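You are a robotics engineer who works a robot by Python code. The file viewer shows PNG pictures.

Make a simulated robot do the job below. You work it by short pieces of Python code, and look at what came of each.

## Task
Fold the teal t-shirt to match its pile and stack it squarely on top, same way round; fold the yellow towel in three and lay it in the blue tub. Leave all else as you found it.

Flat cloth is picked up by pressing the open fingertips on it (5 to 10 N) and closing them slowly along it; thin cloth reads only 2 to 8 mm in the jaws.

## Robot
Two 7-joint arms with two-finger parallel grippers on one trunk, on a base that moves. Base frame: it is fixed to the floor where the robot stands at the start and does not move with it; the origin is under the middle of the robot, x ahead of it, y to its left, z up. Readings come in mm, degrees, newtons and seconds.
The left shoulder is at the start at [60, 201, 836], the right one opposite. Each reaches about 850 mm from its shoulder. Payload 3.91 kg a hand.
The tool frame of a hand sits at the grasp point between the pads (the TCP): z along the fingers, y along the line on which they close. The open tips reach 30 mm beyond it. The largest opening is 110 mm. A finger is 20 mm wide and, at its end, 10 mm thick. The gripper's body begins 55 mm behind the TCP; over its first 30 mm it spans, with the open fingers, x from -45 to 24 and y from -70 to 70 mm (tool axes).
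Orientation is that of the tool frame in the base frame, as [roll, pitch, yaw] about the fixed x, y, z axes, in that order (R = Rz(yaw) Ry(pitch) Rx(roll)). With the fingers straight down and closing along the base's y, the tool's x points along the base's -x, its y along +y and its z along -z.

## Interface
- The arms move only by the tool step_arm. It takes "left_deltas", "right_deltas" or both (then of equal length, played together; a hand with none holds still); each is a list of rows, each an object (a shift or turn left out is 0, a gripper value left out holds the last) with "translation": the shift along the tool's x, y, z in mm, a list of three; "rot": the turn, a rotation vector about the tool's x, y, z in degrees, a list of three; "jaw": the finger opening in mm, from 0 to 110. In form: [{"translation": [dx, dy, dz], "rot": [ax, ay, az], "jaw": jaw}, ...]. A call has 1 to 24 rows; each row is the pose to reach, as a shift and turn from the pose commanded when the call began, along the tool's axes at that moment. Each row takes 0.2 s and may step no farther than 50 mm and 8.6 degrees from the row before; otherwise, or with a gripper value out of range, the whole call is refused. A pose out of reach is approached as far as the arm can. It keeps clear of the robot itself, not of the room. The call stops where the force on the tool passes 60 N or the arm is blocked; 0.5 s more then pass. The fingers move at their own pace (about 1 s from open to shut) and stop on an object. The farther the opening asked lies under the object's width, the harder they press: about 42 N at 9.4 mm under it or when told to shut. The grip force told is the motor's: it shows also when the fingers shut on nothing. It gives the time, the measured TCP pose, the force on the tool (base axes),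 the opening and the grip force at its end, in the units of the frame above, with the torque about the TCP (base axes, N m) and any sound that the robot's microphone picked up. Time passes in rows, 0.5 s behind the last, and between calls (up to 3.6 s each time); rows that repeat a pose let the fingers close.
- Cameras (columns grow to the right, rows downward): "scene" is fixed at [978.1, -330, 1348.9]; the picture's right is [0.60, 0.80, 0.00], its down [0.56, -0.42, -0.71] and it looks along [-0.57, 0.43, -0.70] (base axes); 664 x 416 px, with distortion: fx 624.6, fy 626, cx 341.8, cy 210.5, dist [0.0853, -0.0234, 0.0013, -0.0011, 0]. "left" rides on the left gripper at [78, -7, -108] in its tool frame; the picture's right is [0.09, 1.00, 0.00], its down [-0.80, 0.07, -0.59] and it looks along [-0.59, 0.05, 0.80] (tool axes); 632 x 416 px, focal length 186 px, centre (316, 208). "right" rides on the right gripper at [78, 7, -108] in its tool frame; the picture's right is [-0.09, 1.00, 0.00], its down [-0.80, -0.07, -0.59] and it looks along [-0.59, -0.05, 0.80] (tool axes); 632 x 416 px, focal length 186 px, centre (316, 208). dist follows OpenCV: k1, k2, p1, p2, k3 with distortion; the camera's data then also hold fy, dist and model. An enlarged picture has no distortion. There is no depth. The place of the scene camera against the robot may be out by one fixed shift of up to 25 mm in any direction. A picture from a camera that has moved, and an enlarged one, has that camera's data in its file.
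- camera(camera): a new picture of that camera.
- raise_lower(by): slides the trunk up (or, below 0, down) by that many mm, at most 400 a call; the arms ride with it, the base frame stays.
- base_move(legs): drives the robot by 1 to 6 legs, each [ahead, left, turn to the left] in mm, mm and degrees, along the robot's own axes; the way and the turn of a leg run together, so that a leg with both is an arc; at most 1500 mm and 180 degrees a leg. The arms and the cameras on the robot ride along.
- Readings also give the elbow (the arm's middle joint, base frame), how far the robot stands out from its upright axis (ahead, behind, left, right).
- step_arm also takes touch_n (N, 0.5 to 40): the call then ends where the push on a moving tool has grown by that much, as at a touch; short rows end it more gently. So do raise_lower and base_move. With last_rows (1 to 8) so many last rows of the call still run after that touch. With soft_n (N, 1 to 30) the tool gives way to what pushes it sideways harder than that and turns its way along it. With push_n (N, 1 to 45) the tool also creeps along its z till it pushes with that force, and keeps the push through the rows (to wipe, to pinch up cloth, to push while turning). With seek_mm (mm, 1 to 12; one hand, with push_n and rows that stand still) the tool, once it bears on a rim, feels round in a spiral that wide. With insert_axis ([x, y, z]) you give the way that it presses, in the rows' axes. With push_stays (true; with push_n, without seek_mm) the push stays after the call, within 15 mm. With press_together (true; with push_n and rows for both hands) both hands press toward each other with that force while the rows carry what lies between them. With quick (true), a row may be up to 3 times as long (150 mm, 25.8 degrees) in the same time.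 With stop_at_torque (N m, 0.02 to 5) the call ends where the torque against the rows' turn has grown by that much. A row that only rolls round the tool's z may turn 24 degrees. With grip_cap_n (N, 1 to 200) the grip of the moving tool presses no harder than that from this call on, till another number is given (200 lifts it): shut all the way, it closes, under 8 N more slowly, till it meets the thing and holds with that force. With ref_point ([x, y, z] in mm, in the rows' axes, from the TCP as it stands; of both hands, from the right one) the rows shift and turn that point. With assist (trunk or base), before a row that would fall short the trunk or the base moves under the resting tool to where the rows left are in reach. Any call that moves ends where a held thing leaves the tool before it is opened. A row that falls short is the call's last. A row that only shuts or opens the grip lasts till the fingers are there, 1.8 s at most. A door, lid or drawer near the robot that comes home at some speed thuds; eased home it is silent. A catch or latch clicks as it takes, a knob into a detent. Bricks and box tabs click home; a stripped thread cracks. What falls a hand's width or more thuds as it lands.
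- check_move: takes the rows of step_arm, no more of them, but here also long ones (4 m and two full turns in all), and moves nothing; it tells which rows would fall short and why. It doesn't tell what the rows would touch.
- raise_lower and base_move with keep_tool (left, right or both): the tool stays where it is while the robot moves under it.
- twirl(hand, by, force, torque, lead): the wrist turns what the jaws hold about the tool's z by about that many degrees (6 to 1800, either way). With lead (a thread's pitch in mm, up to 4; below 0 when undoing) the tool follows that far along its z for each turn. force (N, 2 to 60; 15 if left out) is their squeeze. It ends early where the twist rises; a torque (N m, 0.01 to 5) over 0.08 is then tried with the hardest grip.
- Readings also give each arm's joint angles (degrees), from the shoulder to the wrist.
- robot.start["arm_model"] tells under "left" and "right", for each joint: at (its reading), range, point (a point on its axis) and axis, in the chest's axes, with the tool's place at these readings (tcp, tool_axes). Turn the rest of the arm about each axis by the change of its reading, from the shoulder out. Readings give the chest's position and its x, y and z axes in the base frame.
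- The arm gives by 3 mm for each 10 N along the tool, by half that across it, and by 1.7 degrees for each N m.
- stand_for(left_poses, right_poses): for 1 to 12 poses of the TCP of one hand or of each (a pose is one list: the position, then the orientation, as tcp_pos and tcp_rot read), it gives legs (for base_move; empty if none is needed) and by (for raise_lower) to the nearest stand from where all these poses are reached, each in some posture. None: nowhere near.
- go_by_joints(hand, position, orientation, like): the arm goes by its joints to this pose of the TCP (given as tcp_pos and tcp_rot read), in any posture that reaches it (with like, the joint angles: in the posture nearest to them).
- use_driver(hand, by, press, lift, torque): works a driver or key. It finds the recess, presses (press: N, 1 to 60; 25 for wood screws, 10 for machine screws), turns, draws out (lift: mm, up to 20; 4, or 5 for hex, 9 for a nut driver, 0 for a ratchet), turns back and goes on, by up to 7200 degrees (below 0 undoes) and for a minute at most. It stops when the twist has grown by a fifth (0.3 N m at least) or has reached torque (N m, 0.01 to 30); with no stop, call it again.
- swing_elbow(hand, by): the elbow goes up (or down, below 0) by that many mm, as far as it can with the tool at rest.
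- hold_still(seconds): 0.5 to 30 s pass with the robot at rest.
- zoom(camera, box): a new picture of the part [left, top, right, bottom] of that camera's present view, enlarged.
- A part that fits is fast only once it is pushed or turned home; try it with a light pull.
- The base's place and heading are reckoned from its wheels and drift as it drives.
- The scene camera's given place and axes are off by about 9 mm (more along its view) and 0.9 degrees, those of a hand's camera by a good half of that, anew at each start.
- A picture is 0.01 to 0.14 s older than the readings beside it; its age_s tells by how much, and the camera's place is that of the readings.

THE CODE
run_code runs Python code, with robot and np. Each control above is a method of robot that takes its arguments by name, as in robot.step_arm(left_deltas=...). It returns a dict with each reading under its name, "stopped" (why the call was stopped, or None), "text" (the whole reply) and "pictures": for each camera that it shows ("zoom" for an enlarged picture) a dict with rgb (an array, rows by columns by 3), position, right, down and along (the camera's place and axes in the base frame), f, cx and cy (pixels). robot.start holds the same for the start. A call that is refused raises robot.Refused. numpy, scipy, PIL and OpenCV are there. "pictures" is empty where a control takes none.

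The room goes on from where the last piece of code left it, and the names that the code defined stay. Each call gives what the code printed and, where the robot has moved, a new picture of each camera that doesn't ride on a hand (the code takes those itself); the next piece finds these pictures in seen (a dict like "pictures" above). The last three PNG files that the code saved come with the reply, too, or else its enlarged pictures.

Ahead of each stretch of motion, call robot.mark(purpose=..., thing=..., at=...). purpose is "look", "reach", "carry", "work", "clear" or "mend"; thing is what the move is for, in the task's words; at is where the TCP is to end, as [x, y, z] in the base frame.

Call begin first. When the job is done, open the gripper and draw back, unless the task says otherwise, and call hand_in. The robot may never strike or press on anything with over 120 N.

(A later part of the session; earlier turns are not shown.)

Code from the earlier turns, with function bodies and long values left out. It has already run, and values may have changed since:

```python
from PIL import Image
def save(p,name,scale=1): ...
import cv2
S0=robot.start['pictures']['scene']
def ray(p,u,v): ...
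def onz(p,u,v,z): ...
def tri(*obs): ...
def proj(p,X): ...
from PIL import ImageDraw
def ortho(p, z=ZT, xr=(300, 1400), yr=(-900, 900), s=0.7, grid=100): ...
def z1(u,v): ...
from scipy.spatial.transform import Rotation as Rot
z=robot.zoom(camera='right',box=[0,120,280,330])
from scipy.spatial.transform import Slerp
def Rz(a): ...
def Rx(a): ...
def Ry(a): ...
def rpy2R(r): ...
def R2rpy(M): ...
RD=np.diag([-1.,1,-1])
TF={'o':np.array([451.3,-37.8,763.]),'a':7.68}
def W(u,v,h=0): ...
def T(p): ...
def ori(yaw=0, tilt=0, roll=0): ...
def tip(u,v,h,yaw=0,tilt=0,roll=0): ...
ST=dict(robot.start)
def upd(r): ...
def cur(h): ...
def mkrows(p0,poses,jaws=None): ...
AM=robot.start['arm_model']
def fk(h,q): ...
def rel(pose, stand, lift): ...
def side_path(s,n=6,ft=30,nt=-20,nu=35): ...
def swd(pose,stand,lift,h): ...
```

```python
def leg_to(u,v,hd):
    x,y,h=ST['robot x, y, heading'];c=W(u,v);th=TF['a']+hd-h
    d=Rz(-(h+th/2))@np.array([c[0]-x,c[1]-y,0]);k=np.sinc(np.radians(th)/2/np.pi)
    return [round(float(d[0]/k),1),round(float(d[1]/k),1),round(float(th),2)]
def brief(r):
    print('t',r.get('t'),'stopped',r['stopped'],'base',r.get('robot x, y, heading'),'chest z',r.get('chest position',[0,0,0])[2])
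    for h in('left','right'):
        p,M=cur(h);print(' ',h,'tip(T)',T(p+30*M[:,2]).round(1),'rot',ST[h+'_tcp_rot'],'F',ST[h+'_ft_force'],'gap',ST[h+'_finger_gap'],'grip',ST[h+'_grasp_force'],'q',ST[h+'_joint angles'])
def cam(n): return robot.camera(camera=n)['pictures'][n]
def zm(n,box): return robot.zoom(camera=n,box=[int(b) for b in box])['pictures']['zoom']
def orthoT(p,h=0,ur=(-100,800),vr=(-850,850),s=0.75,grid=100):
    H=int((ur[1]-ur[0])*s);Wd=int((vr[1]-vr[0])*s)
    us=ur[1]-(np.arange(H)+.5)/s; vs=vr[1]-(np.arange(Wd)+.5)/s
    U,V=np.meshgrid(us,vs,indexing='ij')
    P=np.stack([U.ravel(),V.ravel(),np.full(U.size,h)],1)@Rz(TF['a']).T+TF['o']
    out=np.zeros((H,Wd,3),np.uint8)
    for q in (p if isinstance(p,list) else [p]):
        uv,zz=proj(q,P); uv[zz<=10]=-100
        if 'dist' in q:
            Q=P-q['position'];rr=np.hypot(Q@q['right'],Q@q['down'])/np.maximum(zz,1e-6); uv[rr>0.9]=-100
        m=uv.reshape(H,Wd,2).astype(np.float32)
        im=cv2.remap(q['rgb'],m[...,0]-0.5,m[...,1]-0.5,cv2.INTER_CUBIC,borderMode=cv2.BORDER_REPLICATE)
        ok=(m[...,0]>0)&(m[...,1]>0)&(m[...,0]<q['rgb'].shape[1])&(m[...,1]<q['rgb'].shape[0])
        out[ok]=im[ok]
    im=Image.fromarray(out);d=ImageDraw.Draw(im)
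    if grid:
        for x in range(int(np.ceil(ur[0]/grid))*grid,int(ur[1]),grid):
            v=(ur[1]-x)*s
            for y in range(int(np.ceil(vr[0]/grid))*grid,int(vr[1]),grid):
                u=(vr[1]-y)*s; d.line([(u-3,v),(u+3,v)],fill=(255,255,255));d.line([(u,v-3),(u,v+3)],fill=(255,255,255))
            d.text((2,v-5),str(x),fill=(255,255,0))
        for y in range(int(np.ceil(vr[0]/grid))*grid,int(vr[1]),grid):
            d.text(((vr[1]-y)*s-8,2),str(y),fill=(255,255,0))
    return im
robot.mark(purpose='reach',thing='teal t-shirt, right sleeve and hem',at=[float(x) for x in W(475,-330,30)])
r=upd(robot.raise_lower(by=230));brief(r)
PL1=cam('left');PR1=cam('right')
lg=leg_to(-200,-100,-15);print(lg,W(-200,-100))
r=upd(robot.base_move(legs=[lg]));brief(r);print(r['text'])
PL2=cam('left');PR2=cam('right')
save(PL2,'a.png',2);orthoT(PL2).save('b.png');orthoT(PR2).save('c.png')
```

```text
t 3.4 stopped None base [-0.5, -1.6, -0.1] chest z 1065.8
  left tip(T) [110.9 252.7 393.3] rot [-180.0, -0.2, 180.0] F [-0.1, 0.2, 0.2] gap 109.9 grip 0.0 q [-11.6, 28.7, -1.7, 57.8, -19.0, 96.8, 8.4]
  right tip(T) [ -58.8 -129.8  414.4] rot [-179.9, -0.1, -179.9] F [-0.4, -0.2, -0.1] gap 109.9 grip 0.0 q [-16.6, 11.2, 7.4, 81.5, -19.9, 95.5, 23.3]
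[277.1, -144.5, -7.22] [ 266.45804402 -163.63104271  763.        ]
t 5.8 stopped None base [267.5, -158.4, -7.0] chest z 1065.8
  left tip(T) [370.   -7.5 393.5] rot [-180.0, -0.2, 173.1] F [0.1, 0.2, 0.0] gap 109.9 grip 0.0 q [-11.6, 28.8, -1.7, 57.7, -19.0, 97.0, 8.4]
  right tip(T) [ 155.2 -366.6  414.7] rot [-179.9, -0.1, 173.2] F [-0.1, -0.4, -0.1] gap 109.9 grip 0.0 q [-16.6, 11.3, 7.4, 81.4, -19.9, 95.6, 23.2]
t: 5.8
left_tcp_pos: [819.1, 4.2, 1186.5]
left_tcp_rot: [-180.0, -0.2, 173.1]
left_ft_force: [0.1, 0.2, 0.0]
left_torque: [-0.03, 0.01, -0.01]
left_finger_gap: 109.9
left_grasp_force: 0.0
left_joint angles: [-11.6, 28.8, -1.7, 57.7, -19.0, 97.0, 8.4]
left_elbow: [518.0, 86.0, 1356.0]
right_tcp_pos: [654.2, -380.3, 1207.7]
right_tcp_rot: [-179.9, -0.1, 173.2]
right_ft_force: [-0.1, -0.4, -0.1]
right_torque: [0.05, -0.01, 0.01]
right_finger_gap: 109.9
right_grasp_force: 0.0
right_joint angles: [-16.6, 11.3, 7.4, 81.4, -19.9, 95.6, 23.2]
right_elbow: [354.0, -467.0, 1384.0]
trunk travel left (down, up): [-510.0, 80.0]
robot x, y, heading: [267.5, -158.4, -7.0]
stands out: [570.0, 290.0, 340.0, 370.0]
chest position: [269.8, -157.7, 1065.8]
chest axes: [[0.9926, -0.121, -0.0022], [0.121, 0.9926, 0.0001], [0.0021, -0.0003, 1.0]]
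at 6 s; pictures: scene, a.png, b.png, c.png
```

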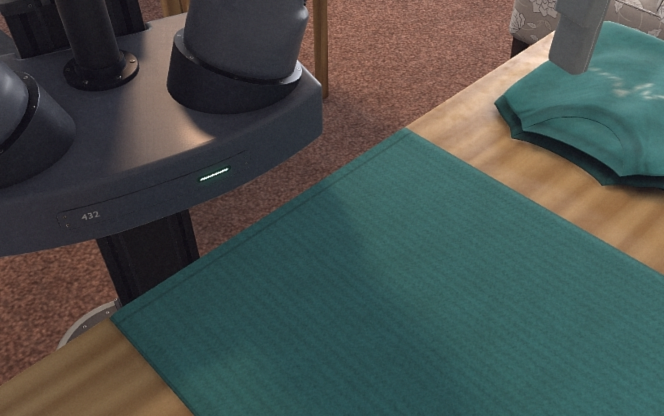

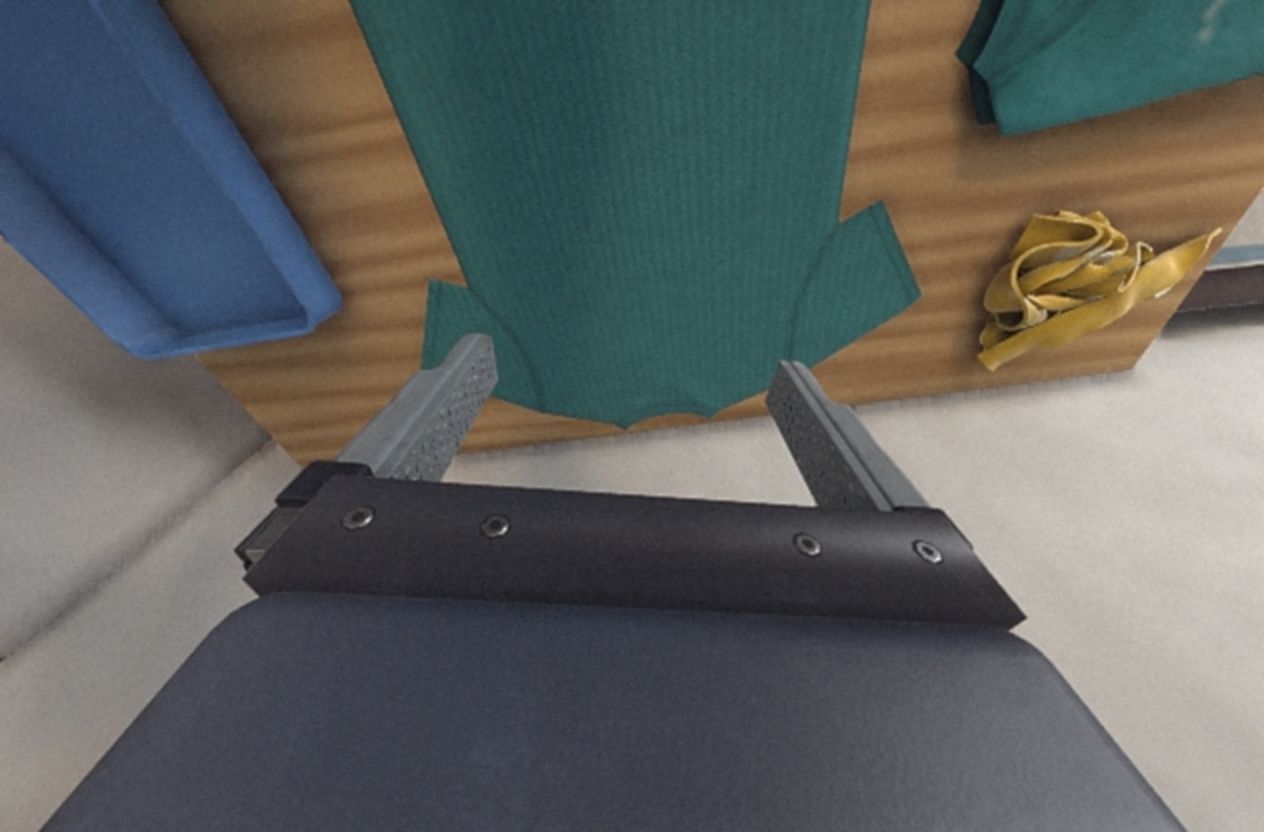

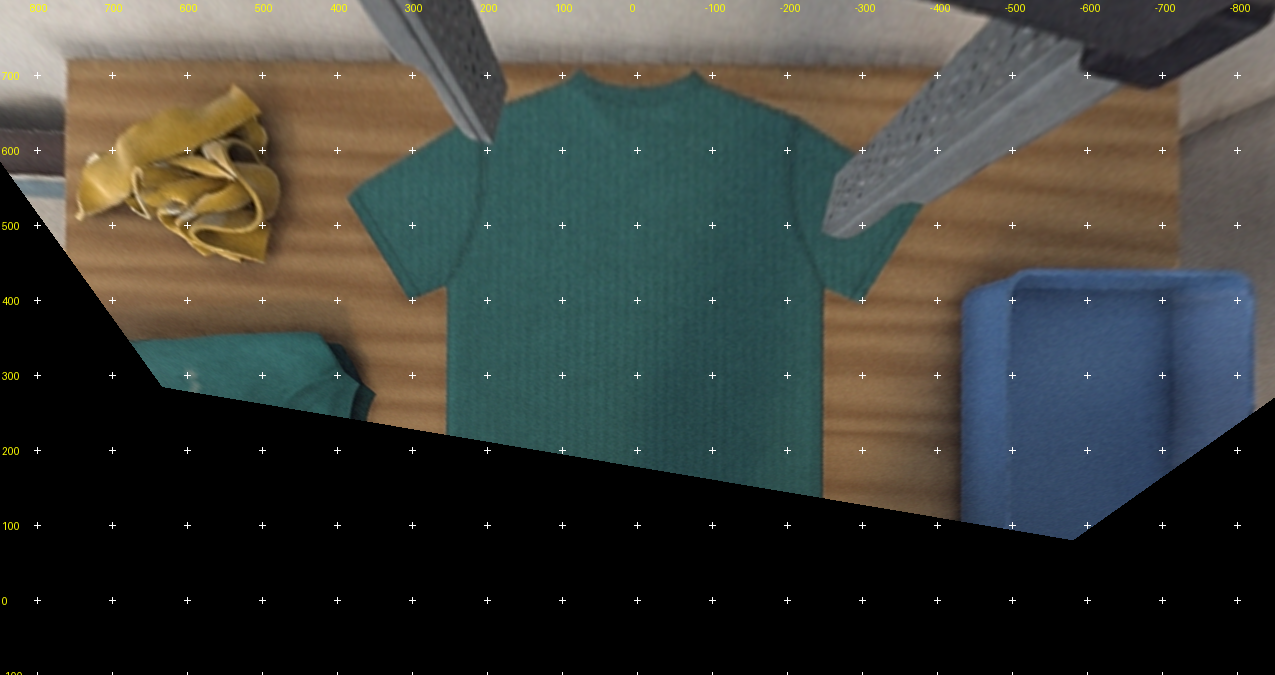

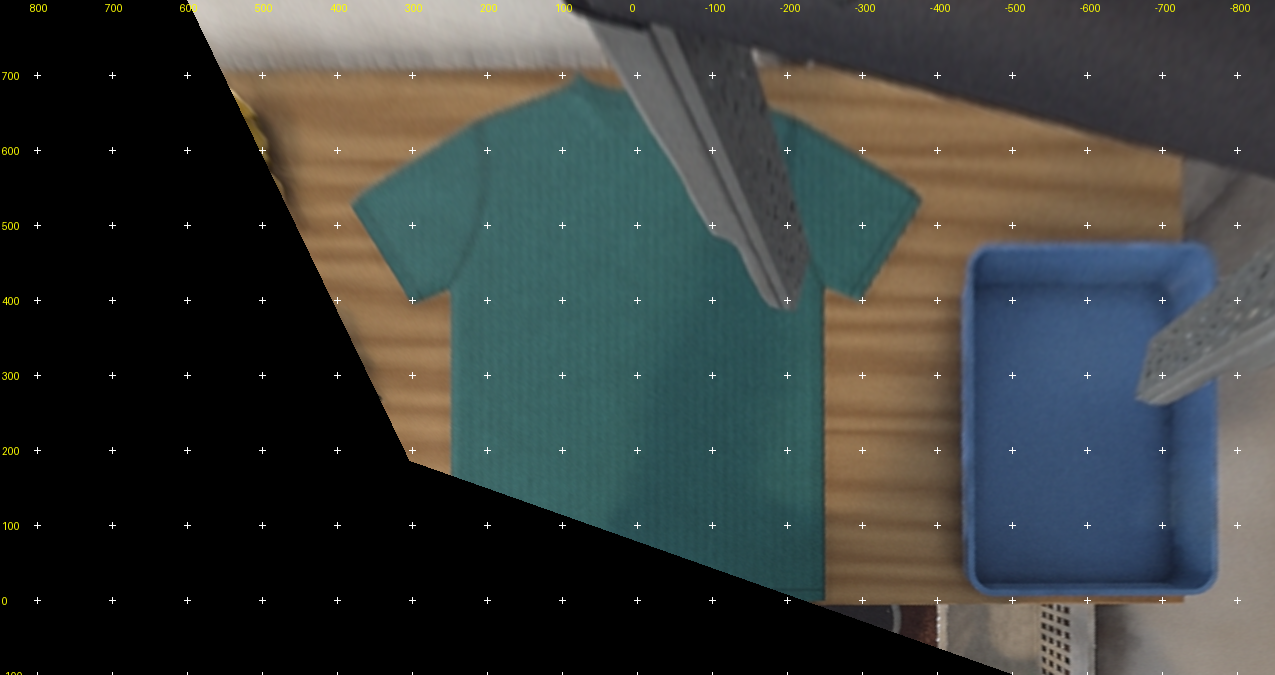

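```python
orthoT(PL1,h=38,ur=(-50,450),vr=(250,850),s=1.6,grid=50).save('a.png')
ZT1=zm('left',[470,90,632,200]);save(ZT1,'b.png',2)
ZC=zm('left',[260,150,400,240]);save(ZC,'c.png',1.5)
print('tub rim', tri((PL2,308/2,330/2),(PR2,*proj(PR2,W(465,-455))[0][0])))
print('tub rim', T(tri((PL2,145/2,357/2),(PR2,*proj(PR2,W(472,-760))[0][0]))[0]))
for p in ([533.7,319.1,767.4],[546.1,323.9,786.],[679.4,338.5,764.2],[690.8,349.3,784.7],[463.5,353.2,776.7],[476.8,353.9,797.2],[745.6,399.9,794.9]): print(T(p).round())
```

```text
tub rim (array([ 920.4, -418.5,  838.9]), [1.3, 1.3])
tub rim [ 419.0202256  -704.41665266   67.8       ]
[129. 343.   4.]
[142. 346.  23.]
[276. 342.   1.]
[289. 352.  22.]
[ 64. 386.  14.]
[ 78. 385.  34.]
[350. 394.  32.]
at 6 s; pictures: a.png, b.png, c.png
```

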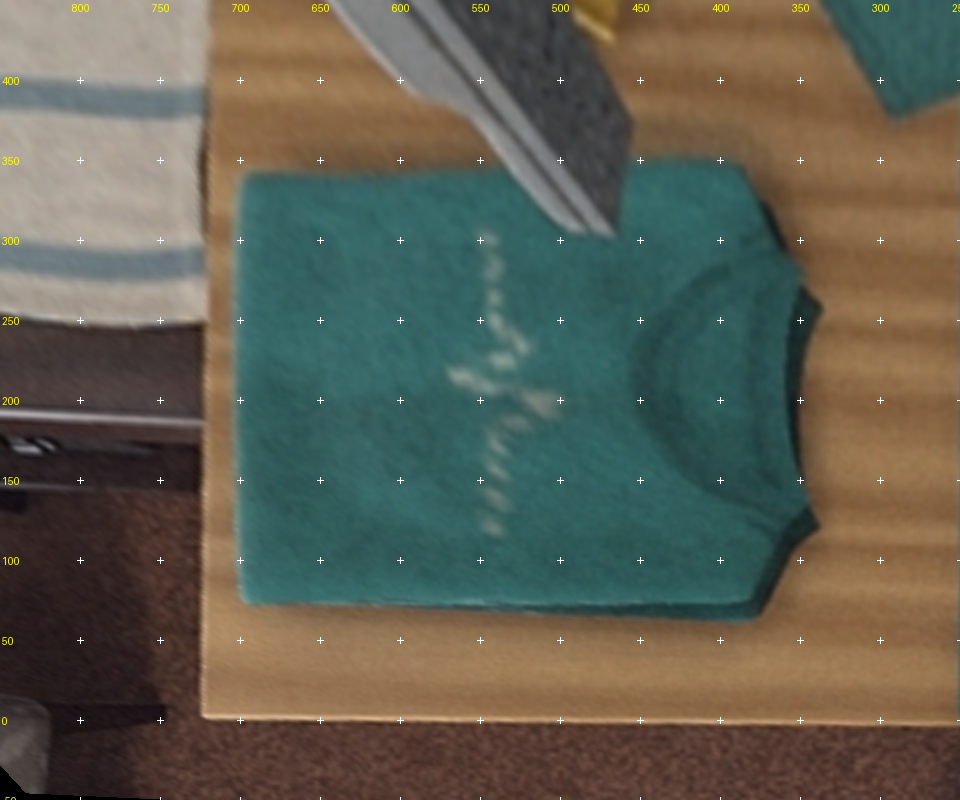

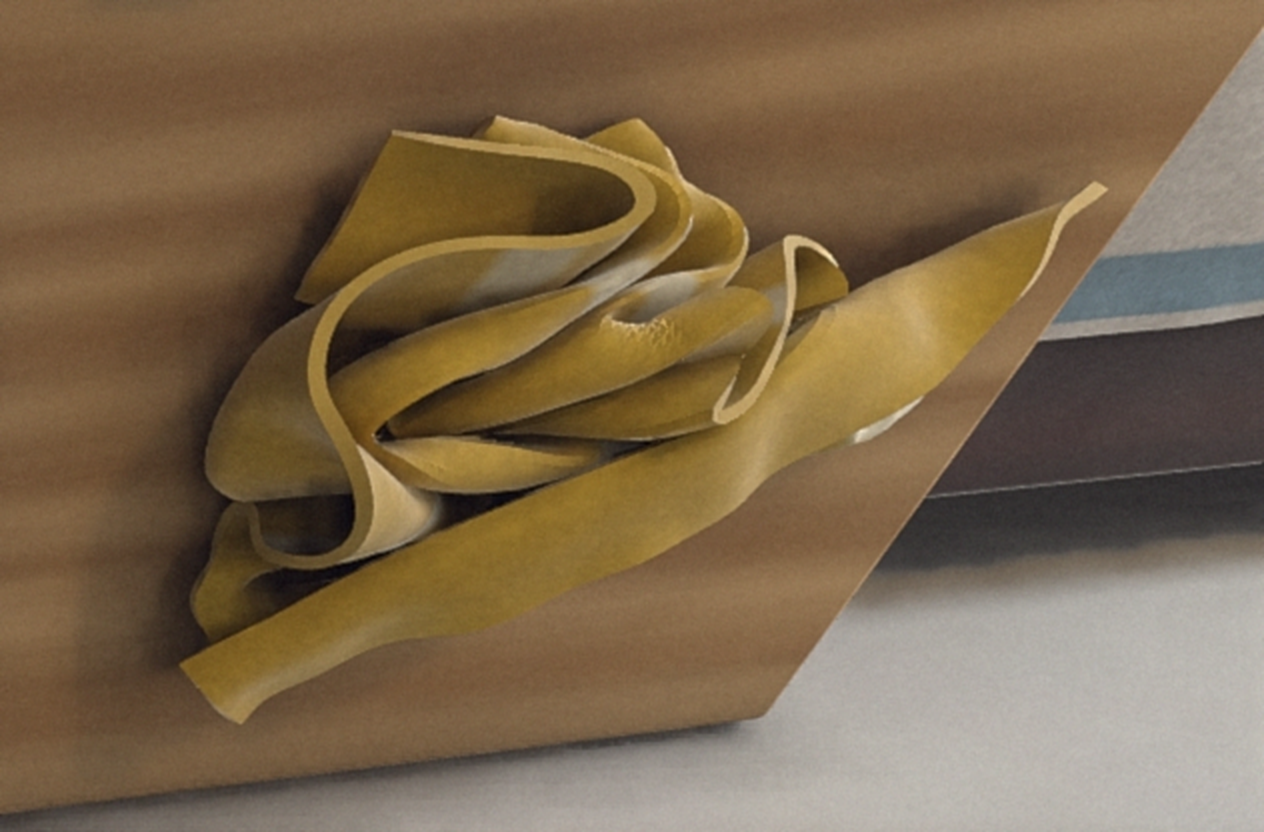

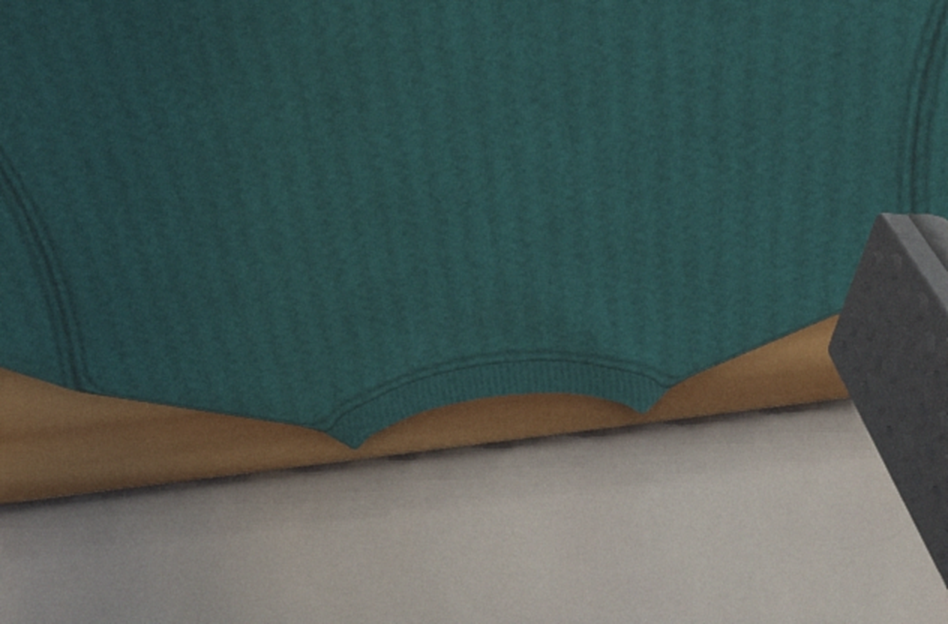

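```python
from scipy.interpolate import PchipInterpolator
def dense(wps,n=400):
    # smooth path through waypoints [(p,M),...]
    P=np.array([w[0] for w in wps]);Rs=Rot.from_matrix(np.array([w[1] for w in wps]))
    k=np.arange(len(wps));s=np.linspace(0,k[-1],n)
    return (PchipInterpolator(k,P)(s) if len(wps)>2 else P[0]+np.outer(s,P[1]-P[0])),Slerp(k,Rs)(s),s
def plan(left=None,right=None,jl=None,jr=None,vmax=40,wmax=7.5,nmin=1,ease=True):
    # left/right: waypoint lists (equal length); jl/jr: one jaw value or one per waypoint
    D={};J={'left':jl,'right':jr};cost=0
    for h,w in(('left',left),('right',right)):
        if w is None: continue
        P,Q,s=dense([cur(h)]+list(w));D[h]=(P,Q,s)
        c=np.maximum(np.linalg.norm(np.diff(P,axis=0),axis=1)/vmax,np.degrees((Q[:-1].inv()*Q[1:]).magnitude())/wmax)
        cost=np.maximum(cost,c)
    C=np.r_[0,np.cumsum(cost+1e-6)];tot=C[-1]
    n=max(nmin,int(np.ceil(tot+(1.0 if ease and tot>1.5 else 0))))
    wgt=np.ones(n)
    if ease and n>=3: wgt[0]=wgt[-1]=0.5
    ts=np.cumsum(wgt)/wgt.sum()*tot;idx=np.interp(ts,C,np.arange(len(C)))
    out={}
    for h,(P,Q,s) in D.items():
        ar=np.arange(len(P));pp=np.stack([np.interp(idx,ar,P[:,i]) for i in range(3)],1);qq=Slerp(ar,Q)(np.minimum(idx,ar[-1])).as_matrix()
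        j=J[h]
        if j is None: js=[None]*n
        elif np.isscalar(j): js=[j]*n
        else: js=list(np.interp(np.interp(idx,ar,s),np.arange(len(j)+1),[j[0]]+list(j)).round(1))
        out[h]=(list(zip(pp,qq)),js)
    return out
def chk(pl):
    kw={}
    for h,(ps,js) in pl.items():
        ii=np.unique(np.linspace(0,len(ps)-1,min(24,len(ps))).round().astype(int))
        kw[h+'_deltas']=mkrows(cur(h),[ps[i] for i in ii])
    return robot.check_move(**kw)['text']
def run(pl,quiet=False,**kw):
    n=len(next(iter(pl.values()))[0]);parts=int(np.ceil(n/24));b=np.linspace(0,n,parts+1).round().astype(int);base={h:cur(h) for h in pl}
    for i in range(parts):
        a={h+'_deltas':mkrows(base[h],ps[b[i]:b[i+1]],js[b[i]:b[i+1]]) for h,(ps,js) in pl.items()}
        r=upd(robot.step_arm(**a,**kw))
        extra=[l for l in r['text'].split('\n') if l.split(':')[0] not in robot.start]
        if extra: print('NOTE',extra)
        if r['stopped']: break
        base={h:cur(h) for h in pl}
    if not quiet: brief(r)
    return r
def go(left=None,right=None,jl=None,jr=None,vmax=40,wmax=7.5,nmin=1,ease=True,**kw):
    return run(plan(left,right,jl,jr,vmax,wmax,nmin,ease),**kw)
def flap(s,vf,Gf,Gn,n=8,yf=31):
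    far=[];near=[]
    for t in np.linspace(0,1,n+1)[1:]:
        a=np.pi*t;df=abs(Gf[1]-vf);dn=abs(Gn[1]-vf)
        far.append(tip(Gf[0],vf+s*(df*np.cos(a)+3*t),0.85*df*np.sin(a)+14*t,yaw=s*yf*(1-1.3*t),tilt=25-15*t,roll=s*40*t))
        near.append(tip(Gn[0],vf+s*(dn*np.cos(a)+3*t),0.85*dn*np.sin(a)+12*t,yaw=-s*90,tilt=30-45*t,roll=0))
    return far,near
nrm=np.array([0.515,0.857]);Ef=np.array([478,-345.]);Cf=Ef+nrm*(14+22.5);Gf=Ef+nrm*59
Cn=np.array([36.5,-234]);Gn=np.array([59,-234.])
far,near=flap(-1,-134,Gf,Gn)
preL=tip(Cf[0]-10,Cf[1]+6,25,-31,25);preR=tip(Cn[0],Cn[1]-14,25,90,30)
pl=plan([preL],[preR]);print(len(pl['left'][0]),chk(pl))
pl=plan([preL]+far,[preR]+near);print(len(pl['left'][0]),chk(pl))
```

```text
16 every row is in reach
29 right hand would fall short: row 20, 21, 22, 23, 24 (row 20: the arm would meet the robot's body; short by 22.0 mm and 3.0 degrees; the last pose is in reach with the trunk moved by -150.0 mm; with assist the robot looks for a place from which the rows are in reach)
at 6 s; pictures: scene
```

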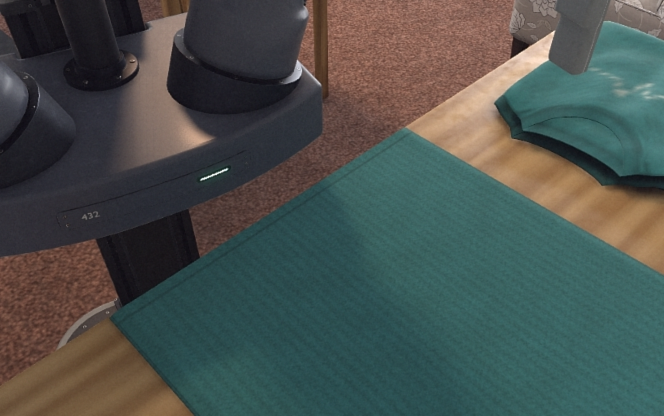

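```python
def flap(s,vf,Gf,Gn,n=8,yf=31):
    far=[];near=[]
    for t in np.linspace(0,1,n+1)[1:]:
        a=np.pi*t;df=abs(Gf[1]-vf);dn=abs(Gn[1]-vf)
        far.append(tip(Gf[0],vf+s*(df*np.cos(a)+3*t),0.85*df*np.sin(a)+14*t,yaw=s*yf*(1-1.3*t),tilt=25-15*t,roll=s*40*t))
        near.append(tip(Gn[0],vf+s*(dn*np.cos(a)+3*t),0.85*dn*np.sin(a)+12*t,yaw=-s*90,tilt=30-45*t,roll=-s*22*min(1,1.3*t)))
    return far,near
far,near=flap(-1,-134,Gf,Gn)
pl=plan([preL]+far,[preR]+near);t=chk(pl);print(t)
if t.startswith('every'):
    robot.mark(purpose='reach',thing='teal t-shirt, right sleeve and hem',at=[float(x) for x in preL[0]])
    r=go([preL],[preR],jl=45,jr=45)
    A=cam('left');B=cam('right');save(A,'a.png',2);save(B,'b.png',2)
    im=Image.new('RGB',(1200,600));im.paste(orthoT(A,ur=(350,650),vr=(-450,-150),s=2,grid=50),(0,0));im.paste(orthoT(B,ur=(-100,200),vr=(-400,-100),s=2,grid=50),(600,0));im.save('c.png')
```

```text
right hand would fall short: row 21, 22, 23, 24 (row 21: the arm would meet the robot's body; short by 14.0 mm and 2.0 degrees; the last pose is in reach with the trunk moved by 50.0 mm; with assist the robot looks for a place from which the rows are in reach)
at 6 s; pictures: scene
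```

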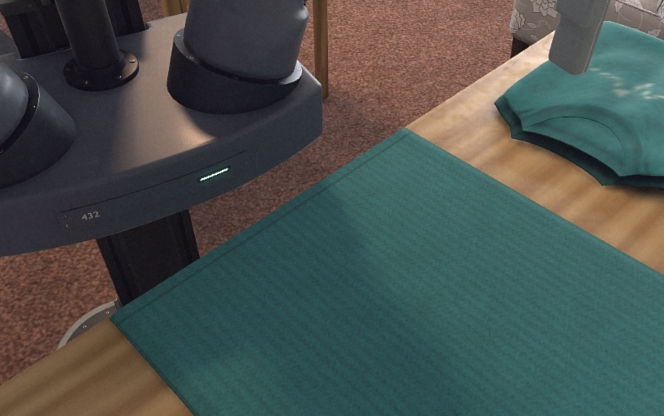

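```python
def flap(s,vf,Gf,Gn,n=8,yf=31,te=-15,re=22,ye=0,fr=40):
    far=[];near=[]
    for t in np.linspace(0,1,n+1)[1:]:
        a=np.pi*t;df=abs(Gf[1]-vf);dn=abs(Gn[1]-vf)
        far.append(tip(Gf[0],vf+s*(df*np.cos(a)+3*t),0.85*df*np.sin(a)+14*t,yaw=s*yf*(1-1.3*t),tilt=25-15*t,roll=s*fr*t))
        near.append(tip(Gn[0],vf+s*(dn*np.cos(a)+3*t),0.85*dn*np.sin(a)+12*t,yaw=-s*(90+ye*t),tilt=30+(te-30)*t,roll=-s*re*min(1,1.3*t)))
    return far,near
for te,re,ye,fr in((-15,35,0,40),(0,22,0,40),(0,10,0,40),(10,15,0,40),(-15,22,0,10),(-5,30,0,40),(-10,22,-20,40)):
    far,near=flap(-1,-134,Gf,Gn,te=te,re=re,ye=ye,fr=fr)
    pl=plan([preL]+far,[preR]+near);print(te,re,ye,fr,chk(pl)[:170])
far,near=flap(-1,-134,Gf,Gn)
print(chk(plan(None,[preR]+near)))
```

```text
-15 35 0 40 right hand would fall short: row 22, 23, 24 (row 22: the arm would meet the robot's body; short by 29.0 mm and 6.0 degrees; the last pose is in reach with the trunk moved
0 22 0 40 right hand would fall short: row 21, 22, 23, 24 (row 21: the arm would meet the robot's body; short by 11.0 mm and 1.0 degrees; the last pose is in reach with the trunk m
0 10 0 40 right hand would fall short: row 21, 22, 23, 24 (row 21: the arm would meet the robot's body; short by 25.0 mm and 3.0 degrees; the last pose is in reach with the trunk m
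10 15 0 40 right hand would fall short: row 21, 22, 23, 24 (row 21: the arm would meet the robot's body; short by 18.0 mm and 2.0 degrees; the last pose is in reach with the trunk m
-15 22 0 10 right hand would fall short: row 21, 22, 23, 24 (row 21: the arm would meet the robot's body; short by 9.0 mm and 1.0 degrees; the last pose is in reach with the trunk mo
-5 30 0 40 right hand would fall short: row 22, 23, 24 (row 22: the arm would meet the robot's body; short by 42.0 mm and 6.0 degrees; the last pose is in reach with the trunk moved
-10 22 -20 40 right hand would fall short: row 21, 22, 23, 24 (row 21: the arm would meet the robot's body; short by 14.0 mm and 2.0 degrees; the last pose is in reach with the trunk m
right hand would fall short: row 21, 22, 23, 24 (row 21: the arm would meet the robot's body; short by 4.0 mm and 1.0 degrees; the last pose is in reach with the trunk moved by 50.0 mm; with assist the robot looks for a place from which the rows are in reach)
at 6 s; pictures: scene
```

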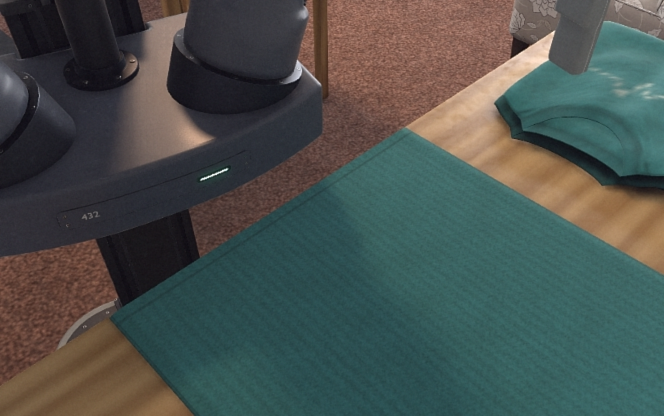

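```python
def chk(pl):
    kw={}
    for h,(ps,js) in pl.items():
        ii=np.unique(np.linspace(0,len(ps)-1,min(24,len(ps))).round().astype(int))
        kw[h+'_deltas']=mkrows(cur(h),[ps[i] for i in ii],[js[i] for i in ii])
    return robot.check_move(**kw)['text']
for gu in (59,75,90):
  for te,re,ye,fr in((-15,22,0,40),(0,22,0,40),(-15,10,0,40),(-15,22,-45,40),(-15,22,30,40)):
    far,near=flap(-1,-134,Gf,(gu,-234),te=te,re=re,ye=ye,fr=fr)
    pl=plan([preL]+far,[preR]+near,jl=0,jr=0);print(gu,te,re,ye,fr,chk(pl)[:140])
```

```text
59 -15 22 0 40 right hand would fall short: row 21, 22, 23, 24 (row 21: the arm would meet the robot's body; short by 14.0 mm and 2.0 degrees; the last pos
59 0 22 0 40 right hand would fall short: row 21, 22, 23, 24 (row 21: the arm would meet the robot's body; short by 11.0 mm and 1.0 degrees; the last pos
59 -15 10 0 40 right hand would fall short: row 20, 21, 22, 23, 24 (row 20: the arm would meet the robot's body; short by 4.0 mm and 1.0 degrees; the last 
59 -15 22 -45 40 right hand would fall short: row 21, 22, 23, 24 (row 21: the arm would meet the robot's body; short by 13.0 mm and 3.0 degrees; another post
59 -15 22 30 40 right hand would fall short: row 22, 23, 24 (row 22: the arm would meet the robot's body; short by 14.0 mm and 3.0 degrees; the last pose is
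75 -15 22 0 40 every row is in reach
75 0 22 0 40 every row is in reach
75 -15 10 0 40 right hand would fall short: row 23, 24 (row 23: the arm would meet the robot's body; short by 20.0 mm and 3.0 degrees; the last pose is in 
75 -15 22 -45 40 every row is in reach
75 -15 22 30 40 every row is in reach
90 -15 22 0 40 every row is in reach
90 0 22 0 40 every row is in reach
90 -15 10 0 40 every row is in reach
90 -15 22 -45 40 every row is in reach
90 -15 22 30 40 every row is in reach
at 6 s; pictures: scene
```

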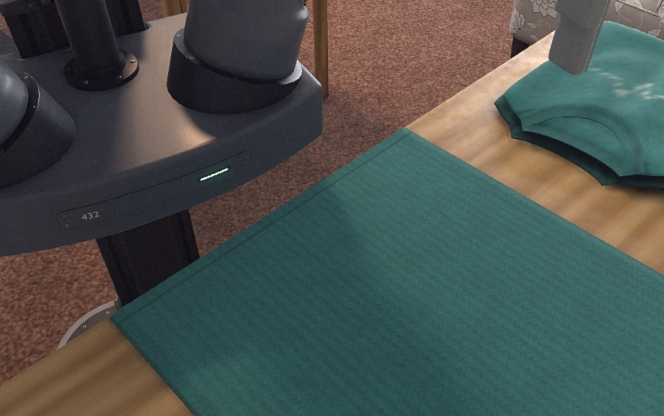

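```python
Cn=np.array([57.5,-234]);Gn=np.array([80,-234.])
preR=tip(Cn[0],Cn[1]-14,25,90,30)
robot.mark(purpose='reach',thing='teal t-shirt, right sleeve and hem',at=[float(x) for x in preL[0]])
r=go([preL],[preR],jl=45,jr=45)
A=cam('left');B=cam('right');save(A,'a.png',2);save(B,'b.png',2)
im=Image.new('RGB',(1200,600));im.paste(orthoT(A,ur=(350,650),vr=(-450,-150),s=2,grid=50),(0,0));im.paste(orthoT(B,ur=(-100,200),vr=(-400,-100),s=2,grid=50),(600,0));im.save('c.png')
```

```text
NOTE ["left joints allow a turn about the tool's z of: [200.0, -180.0]", "right joints allow a turn about the tool's z of: [350.0, -130.0]"]
t 10.1 stopped None base [267.5, -158.4, -6.9] chest z 1065.8
  left tip(T) [ 486.1 -307.1   26. ] rot [179.9, 25.1, 156.5] F [0.0, -0.3, 0.4] gap 44.8 grip 0.0 q [-18.1, 80.4, -2.4, 46.2, -27.5, 36.6, 17.1]
  right tip(T) [  56.3 -247.9   25. ] rot [-179.9, 30.1, -82.4] F [-0.1, -0.3, 0.2] gap 44.8 grip 0.1 q [18.8, 45.7, 15.2, 132.6, -13.8, 11.2, -96.8]
at 10 s; pictures: scene, a.png, b.png, c.png
```

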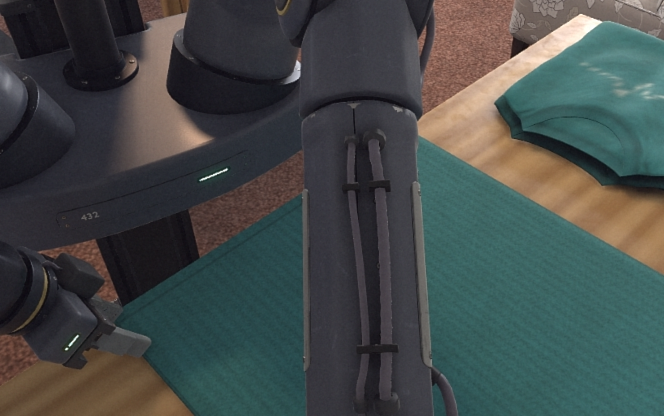

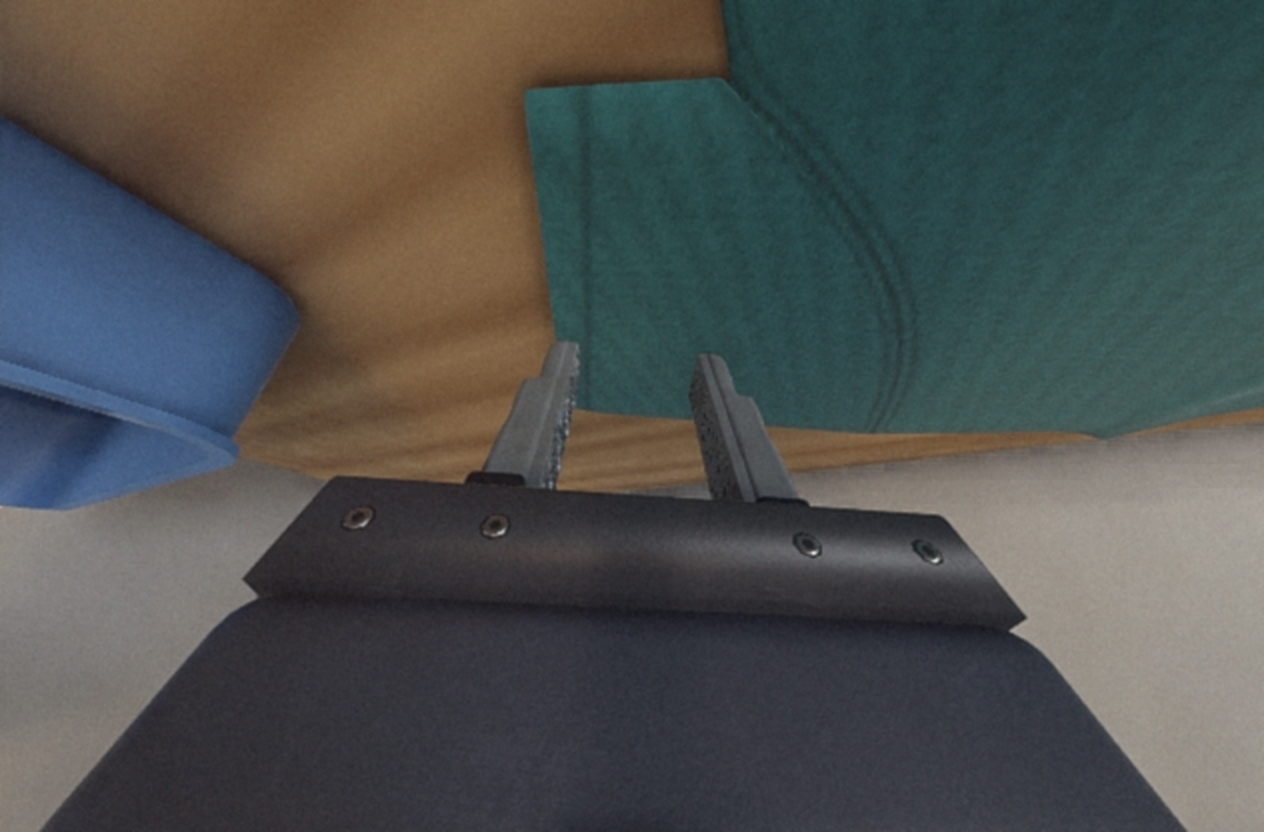

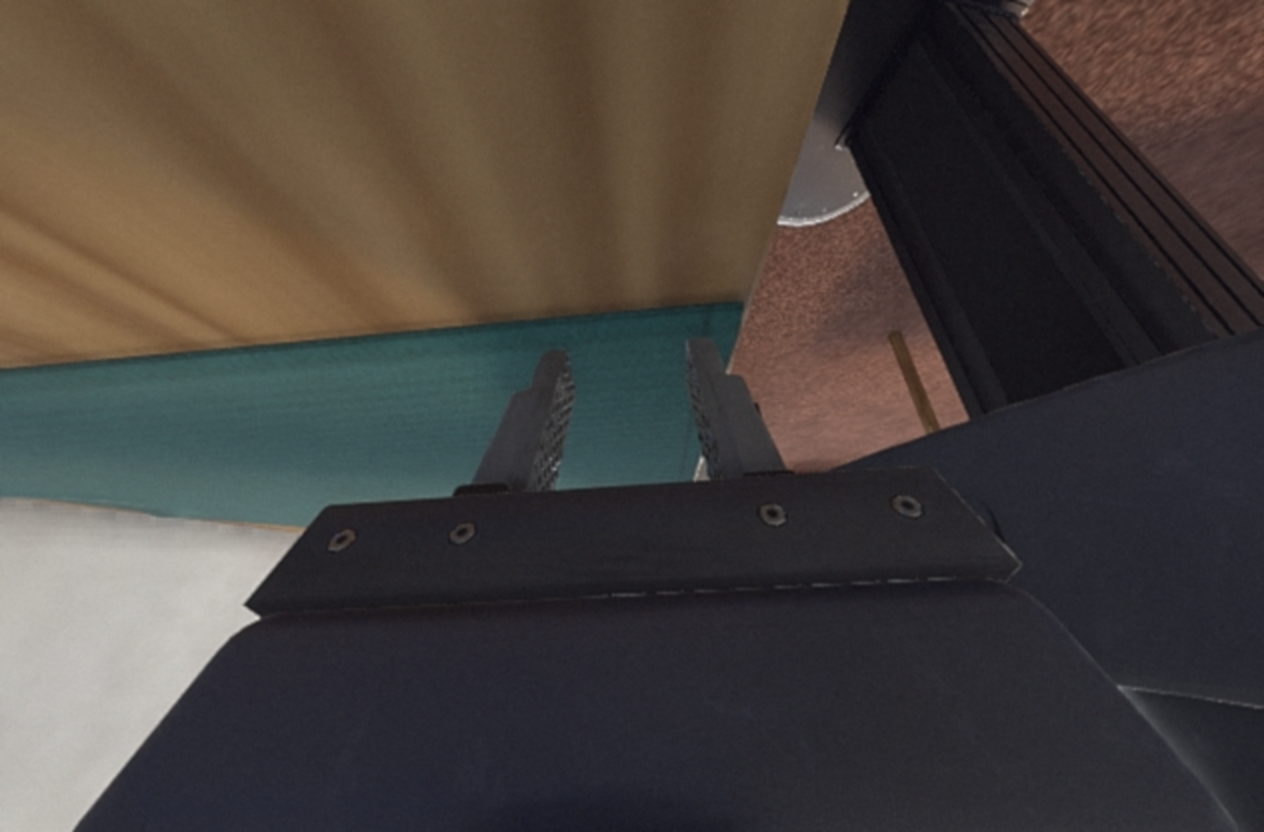

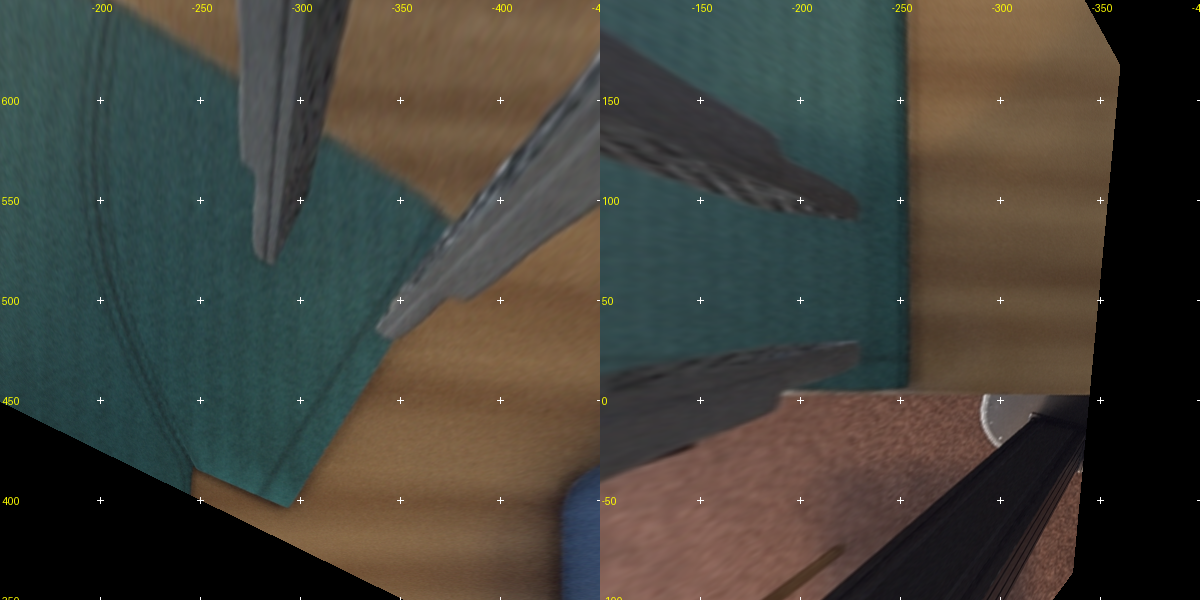

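```python
r=go([tip(Cf[0],Cf[1],9,-31,25)],[tip(Cn[0],-232,10,90,30)],nmin=2,quiet=True)
def still(n,jaw=None): return [({'jaw':jaw} if jaw is not None else {'translation':[0,0,0]}) for _ in range(n)]
def step(**kw):
    r=upd(robot.step_arm(**kw))
    extra=[l for l in r['text'].split('\n') if l.split(':')[0] not in robot.start and 'joints allow' not in l]
    if extra: print('NOTE',extra)
    brief(r);return r
r=step(left_deltas=still(5),right_deltas=still(5),push_n=7)
```

```text
NOTE ["left joints allow a turn about the tool's z of: [200.0, -180.0]", "right joints allow a turn about the tool's z of: [350.0, -130.0]"]
NOTE ['left_mean force: [-0.78, 0.14, 2.97]', 'right_mean force: [-0.19, -0.4, 0.87]']
t 13.1 stopped None base [267.5, -158.4, -6.9] chest z 1066.0
  left tip(T) [ 500.2 -316.3    3.3] rot [179.9, 25.2, 156.5] F [-1.4, 0.9, 6.2] gap 44.8 grip 0.0 q [-16.8, 87.0, -1.2, 36.2, -26.9, 39.4, 14.4]
  right tip(T) [  57.4 -226.6    3.6] rot [-179.9, 30.1, -81.9] F [0.1, -0.6, 7.2] gap 44.8 grip 0.0 q [14.0, 51.8, 12.5, 131.5, -14.1, 5.8, -95.0]
at 13 s; pictures: scene
```

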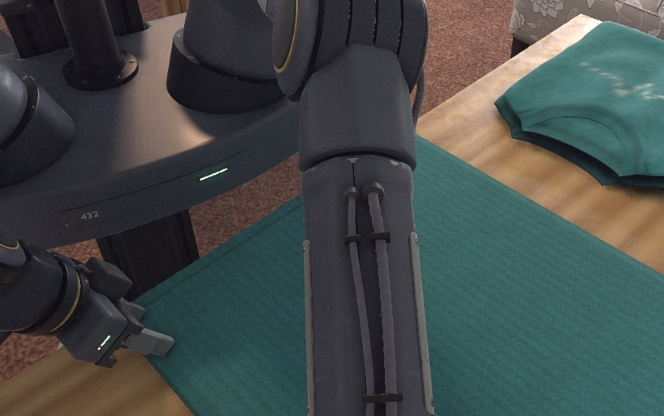

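```python
def pinch_rows(j0,sgn,k=1.0,stepj=4):
    js=list(np.arange(j0-stepj,11.9,-stepj))+[0,0,0,0,0]
    rows=[];last=js[-6]
    for i,j in enumerate(js):
        je=j if j>0 else max(4,last-6*(i-(len(js)-6)))
        rows.append({'translation':[0,round(sgn*k*(j0-je)/2,2),0],'jaw':float(j)})
    return rows
robot.mark(purpose='work',thing='teal t-shirt, right side fold',at=[float(x) for x in far[-1][0]])
r=step(left_deltas=pinch_rows(45,1),right_deltas=pinch_rows(45,-1),push_n=7)
A=zm('left',[216,100,416,260]);B=zm('right',[216,100,416,260]);save(A,'a.png',1.5);save(B,'b.png',1.5)
save(zm('scene',[80,290,240,400]),'c.png')
```

```text
NOTE ['left_mean force: [-1.42, -1.78, 7.38]', 'right_mean force: [-2.26, -1.06, 8.14]']
t 16.1 stopped None base [267.5, -158.4, -6.9] chest z 1065.9
  left tip(T) [ 511.4 -300.1    3.4] rot [-179.6, 25.2, 156.8] F [-2.4, -0.8, 9.2] gap 4.3 grip 6.4 q [-14.6, 86.4, -0.4, 36.1, -26.4, 39.3, 11.9]
  right tip(T) [  76.9 -225.8    3.8] rot [179.8, 30.3, -82.2] F [-2.2, -1.5, 8.2] gap 5.1 grip 7.6 q [13.6, 52.3, 13.7, 127.8, -13.6, 9.3, -94.3]
at 16 s; pictures: scene, a.png, b.png, c.png
```

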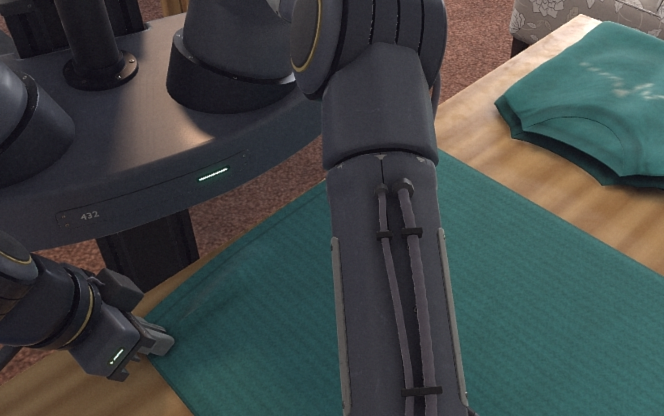

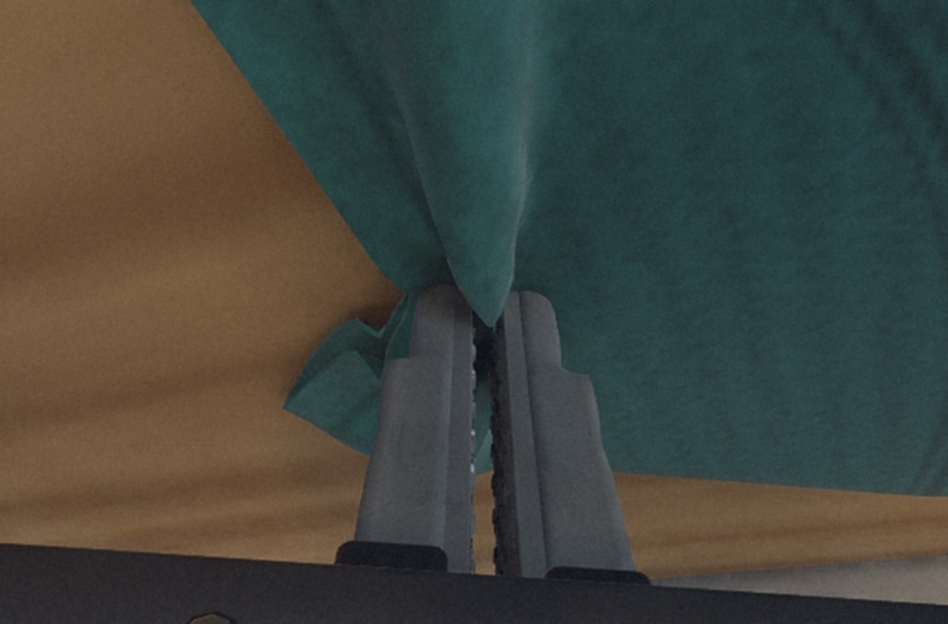

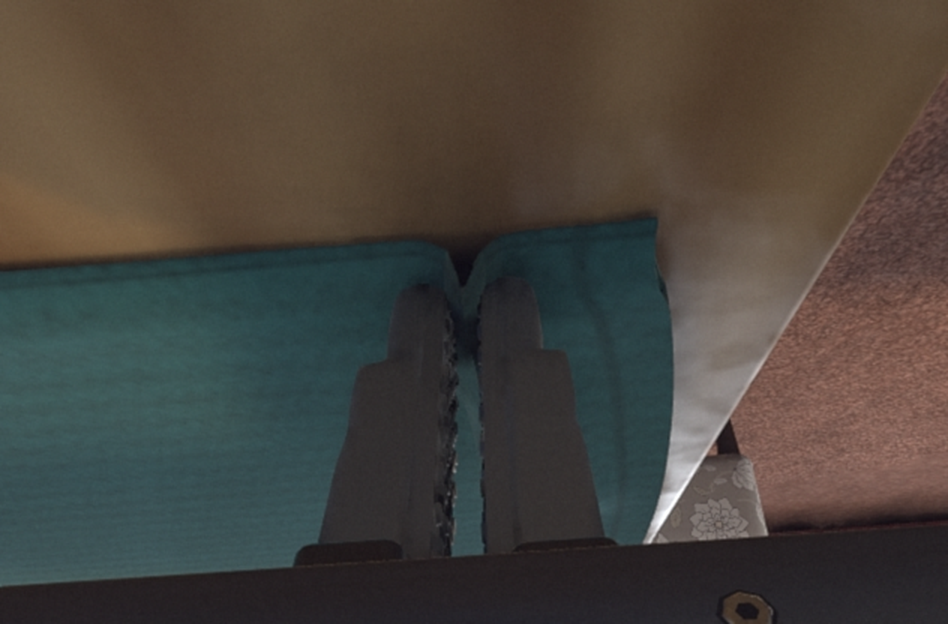

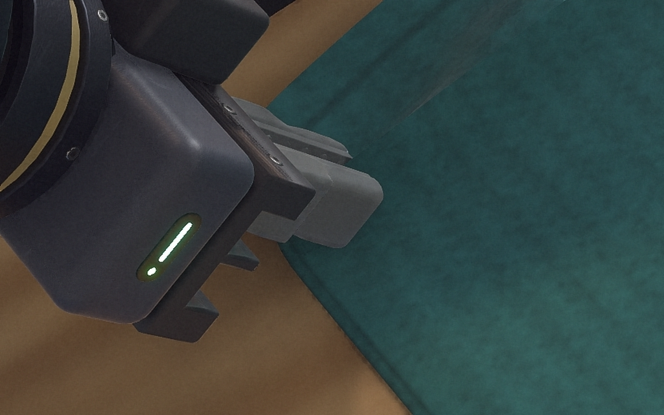

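```python
far,near=flap(-1,-137,(510,-299),(79,-229))
pl=plan(far,near,jl=0,jr=0,vmax=22,wmax=5);t=chk(pl);print(len(pl['left'][0]),t)
if t.startswith('every'):
    r=run(pl)
    A=cam('left');B=cam('right');save(A,'a.png',2);save(B,'b.png',2)
```

```text
23 every row is in reach
NOTE ["left joints allow a turn about the tool's z of: [200.0, -210.0]", "right joints allow a turn about the tool's z of: [210.0, -160.0]"]
t 21.8 stopped None base [267.5, -158.4, -6.9] chest z 1066.6
  left tip(T) [508.9  22.9  11.4] rot [-139.9, 7.7, -156.6] F [0.3, -0.3, 0.3] gap 3.8 grip 5.3 q [36.7, 64.6, 22.7, 65.0, 4.3, 36.2, -9.7]
  right tip(T) [ 81.3 -46.4   9.8] rot [157.4, -14.2, -76.8] F [-0.5, 0.4, 3.5] gap 5.1 grip 7.7 q [-53.5, 76.3, -1.0, 84.0, -9.0, 62.8, -44.1]
at 22 s; pictures: scene, a.png, b.png
```

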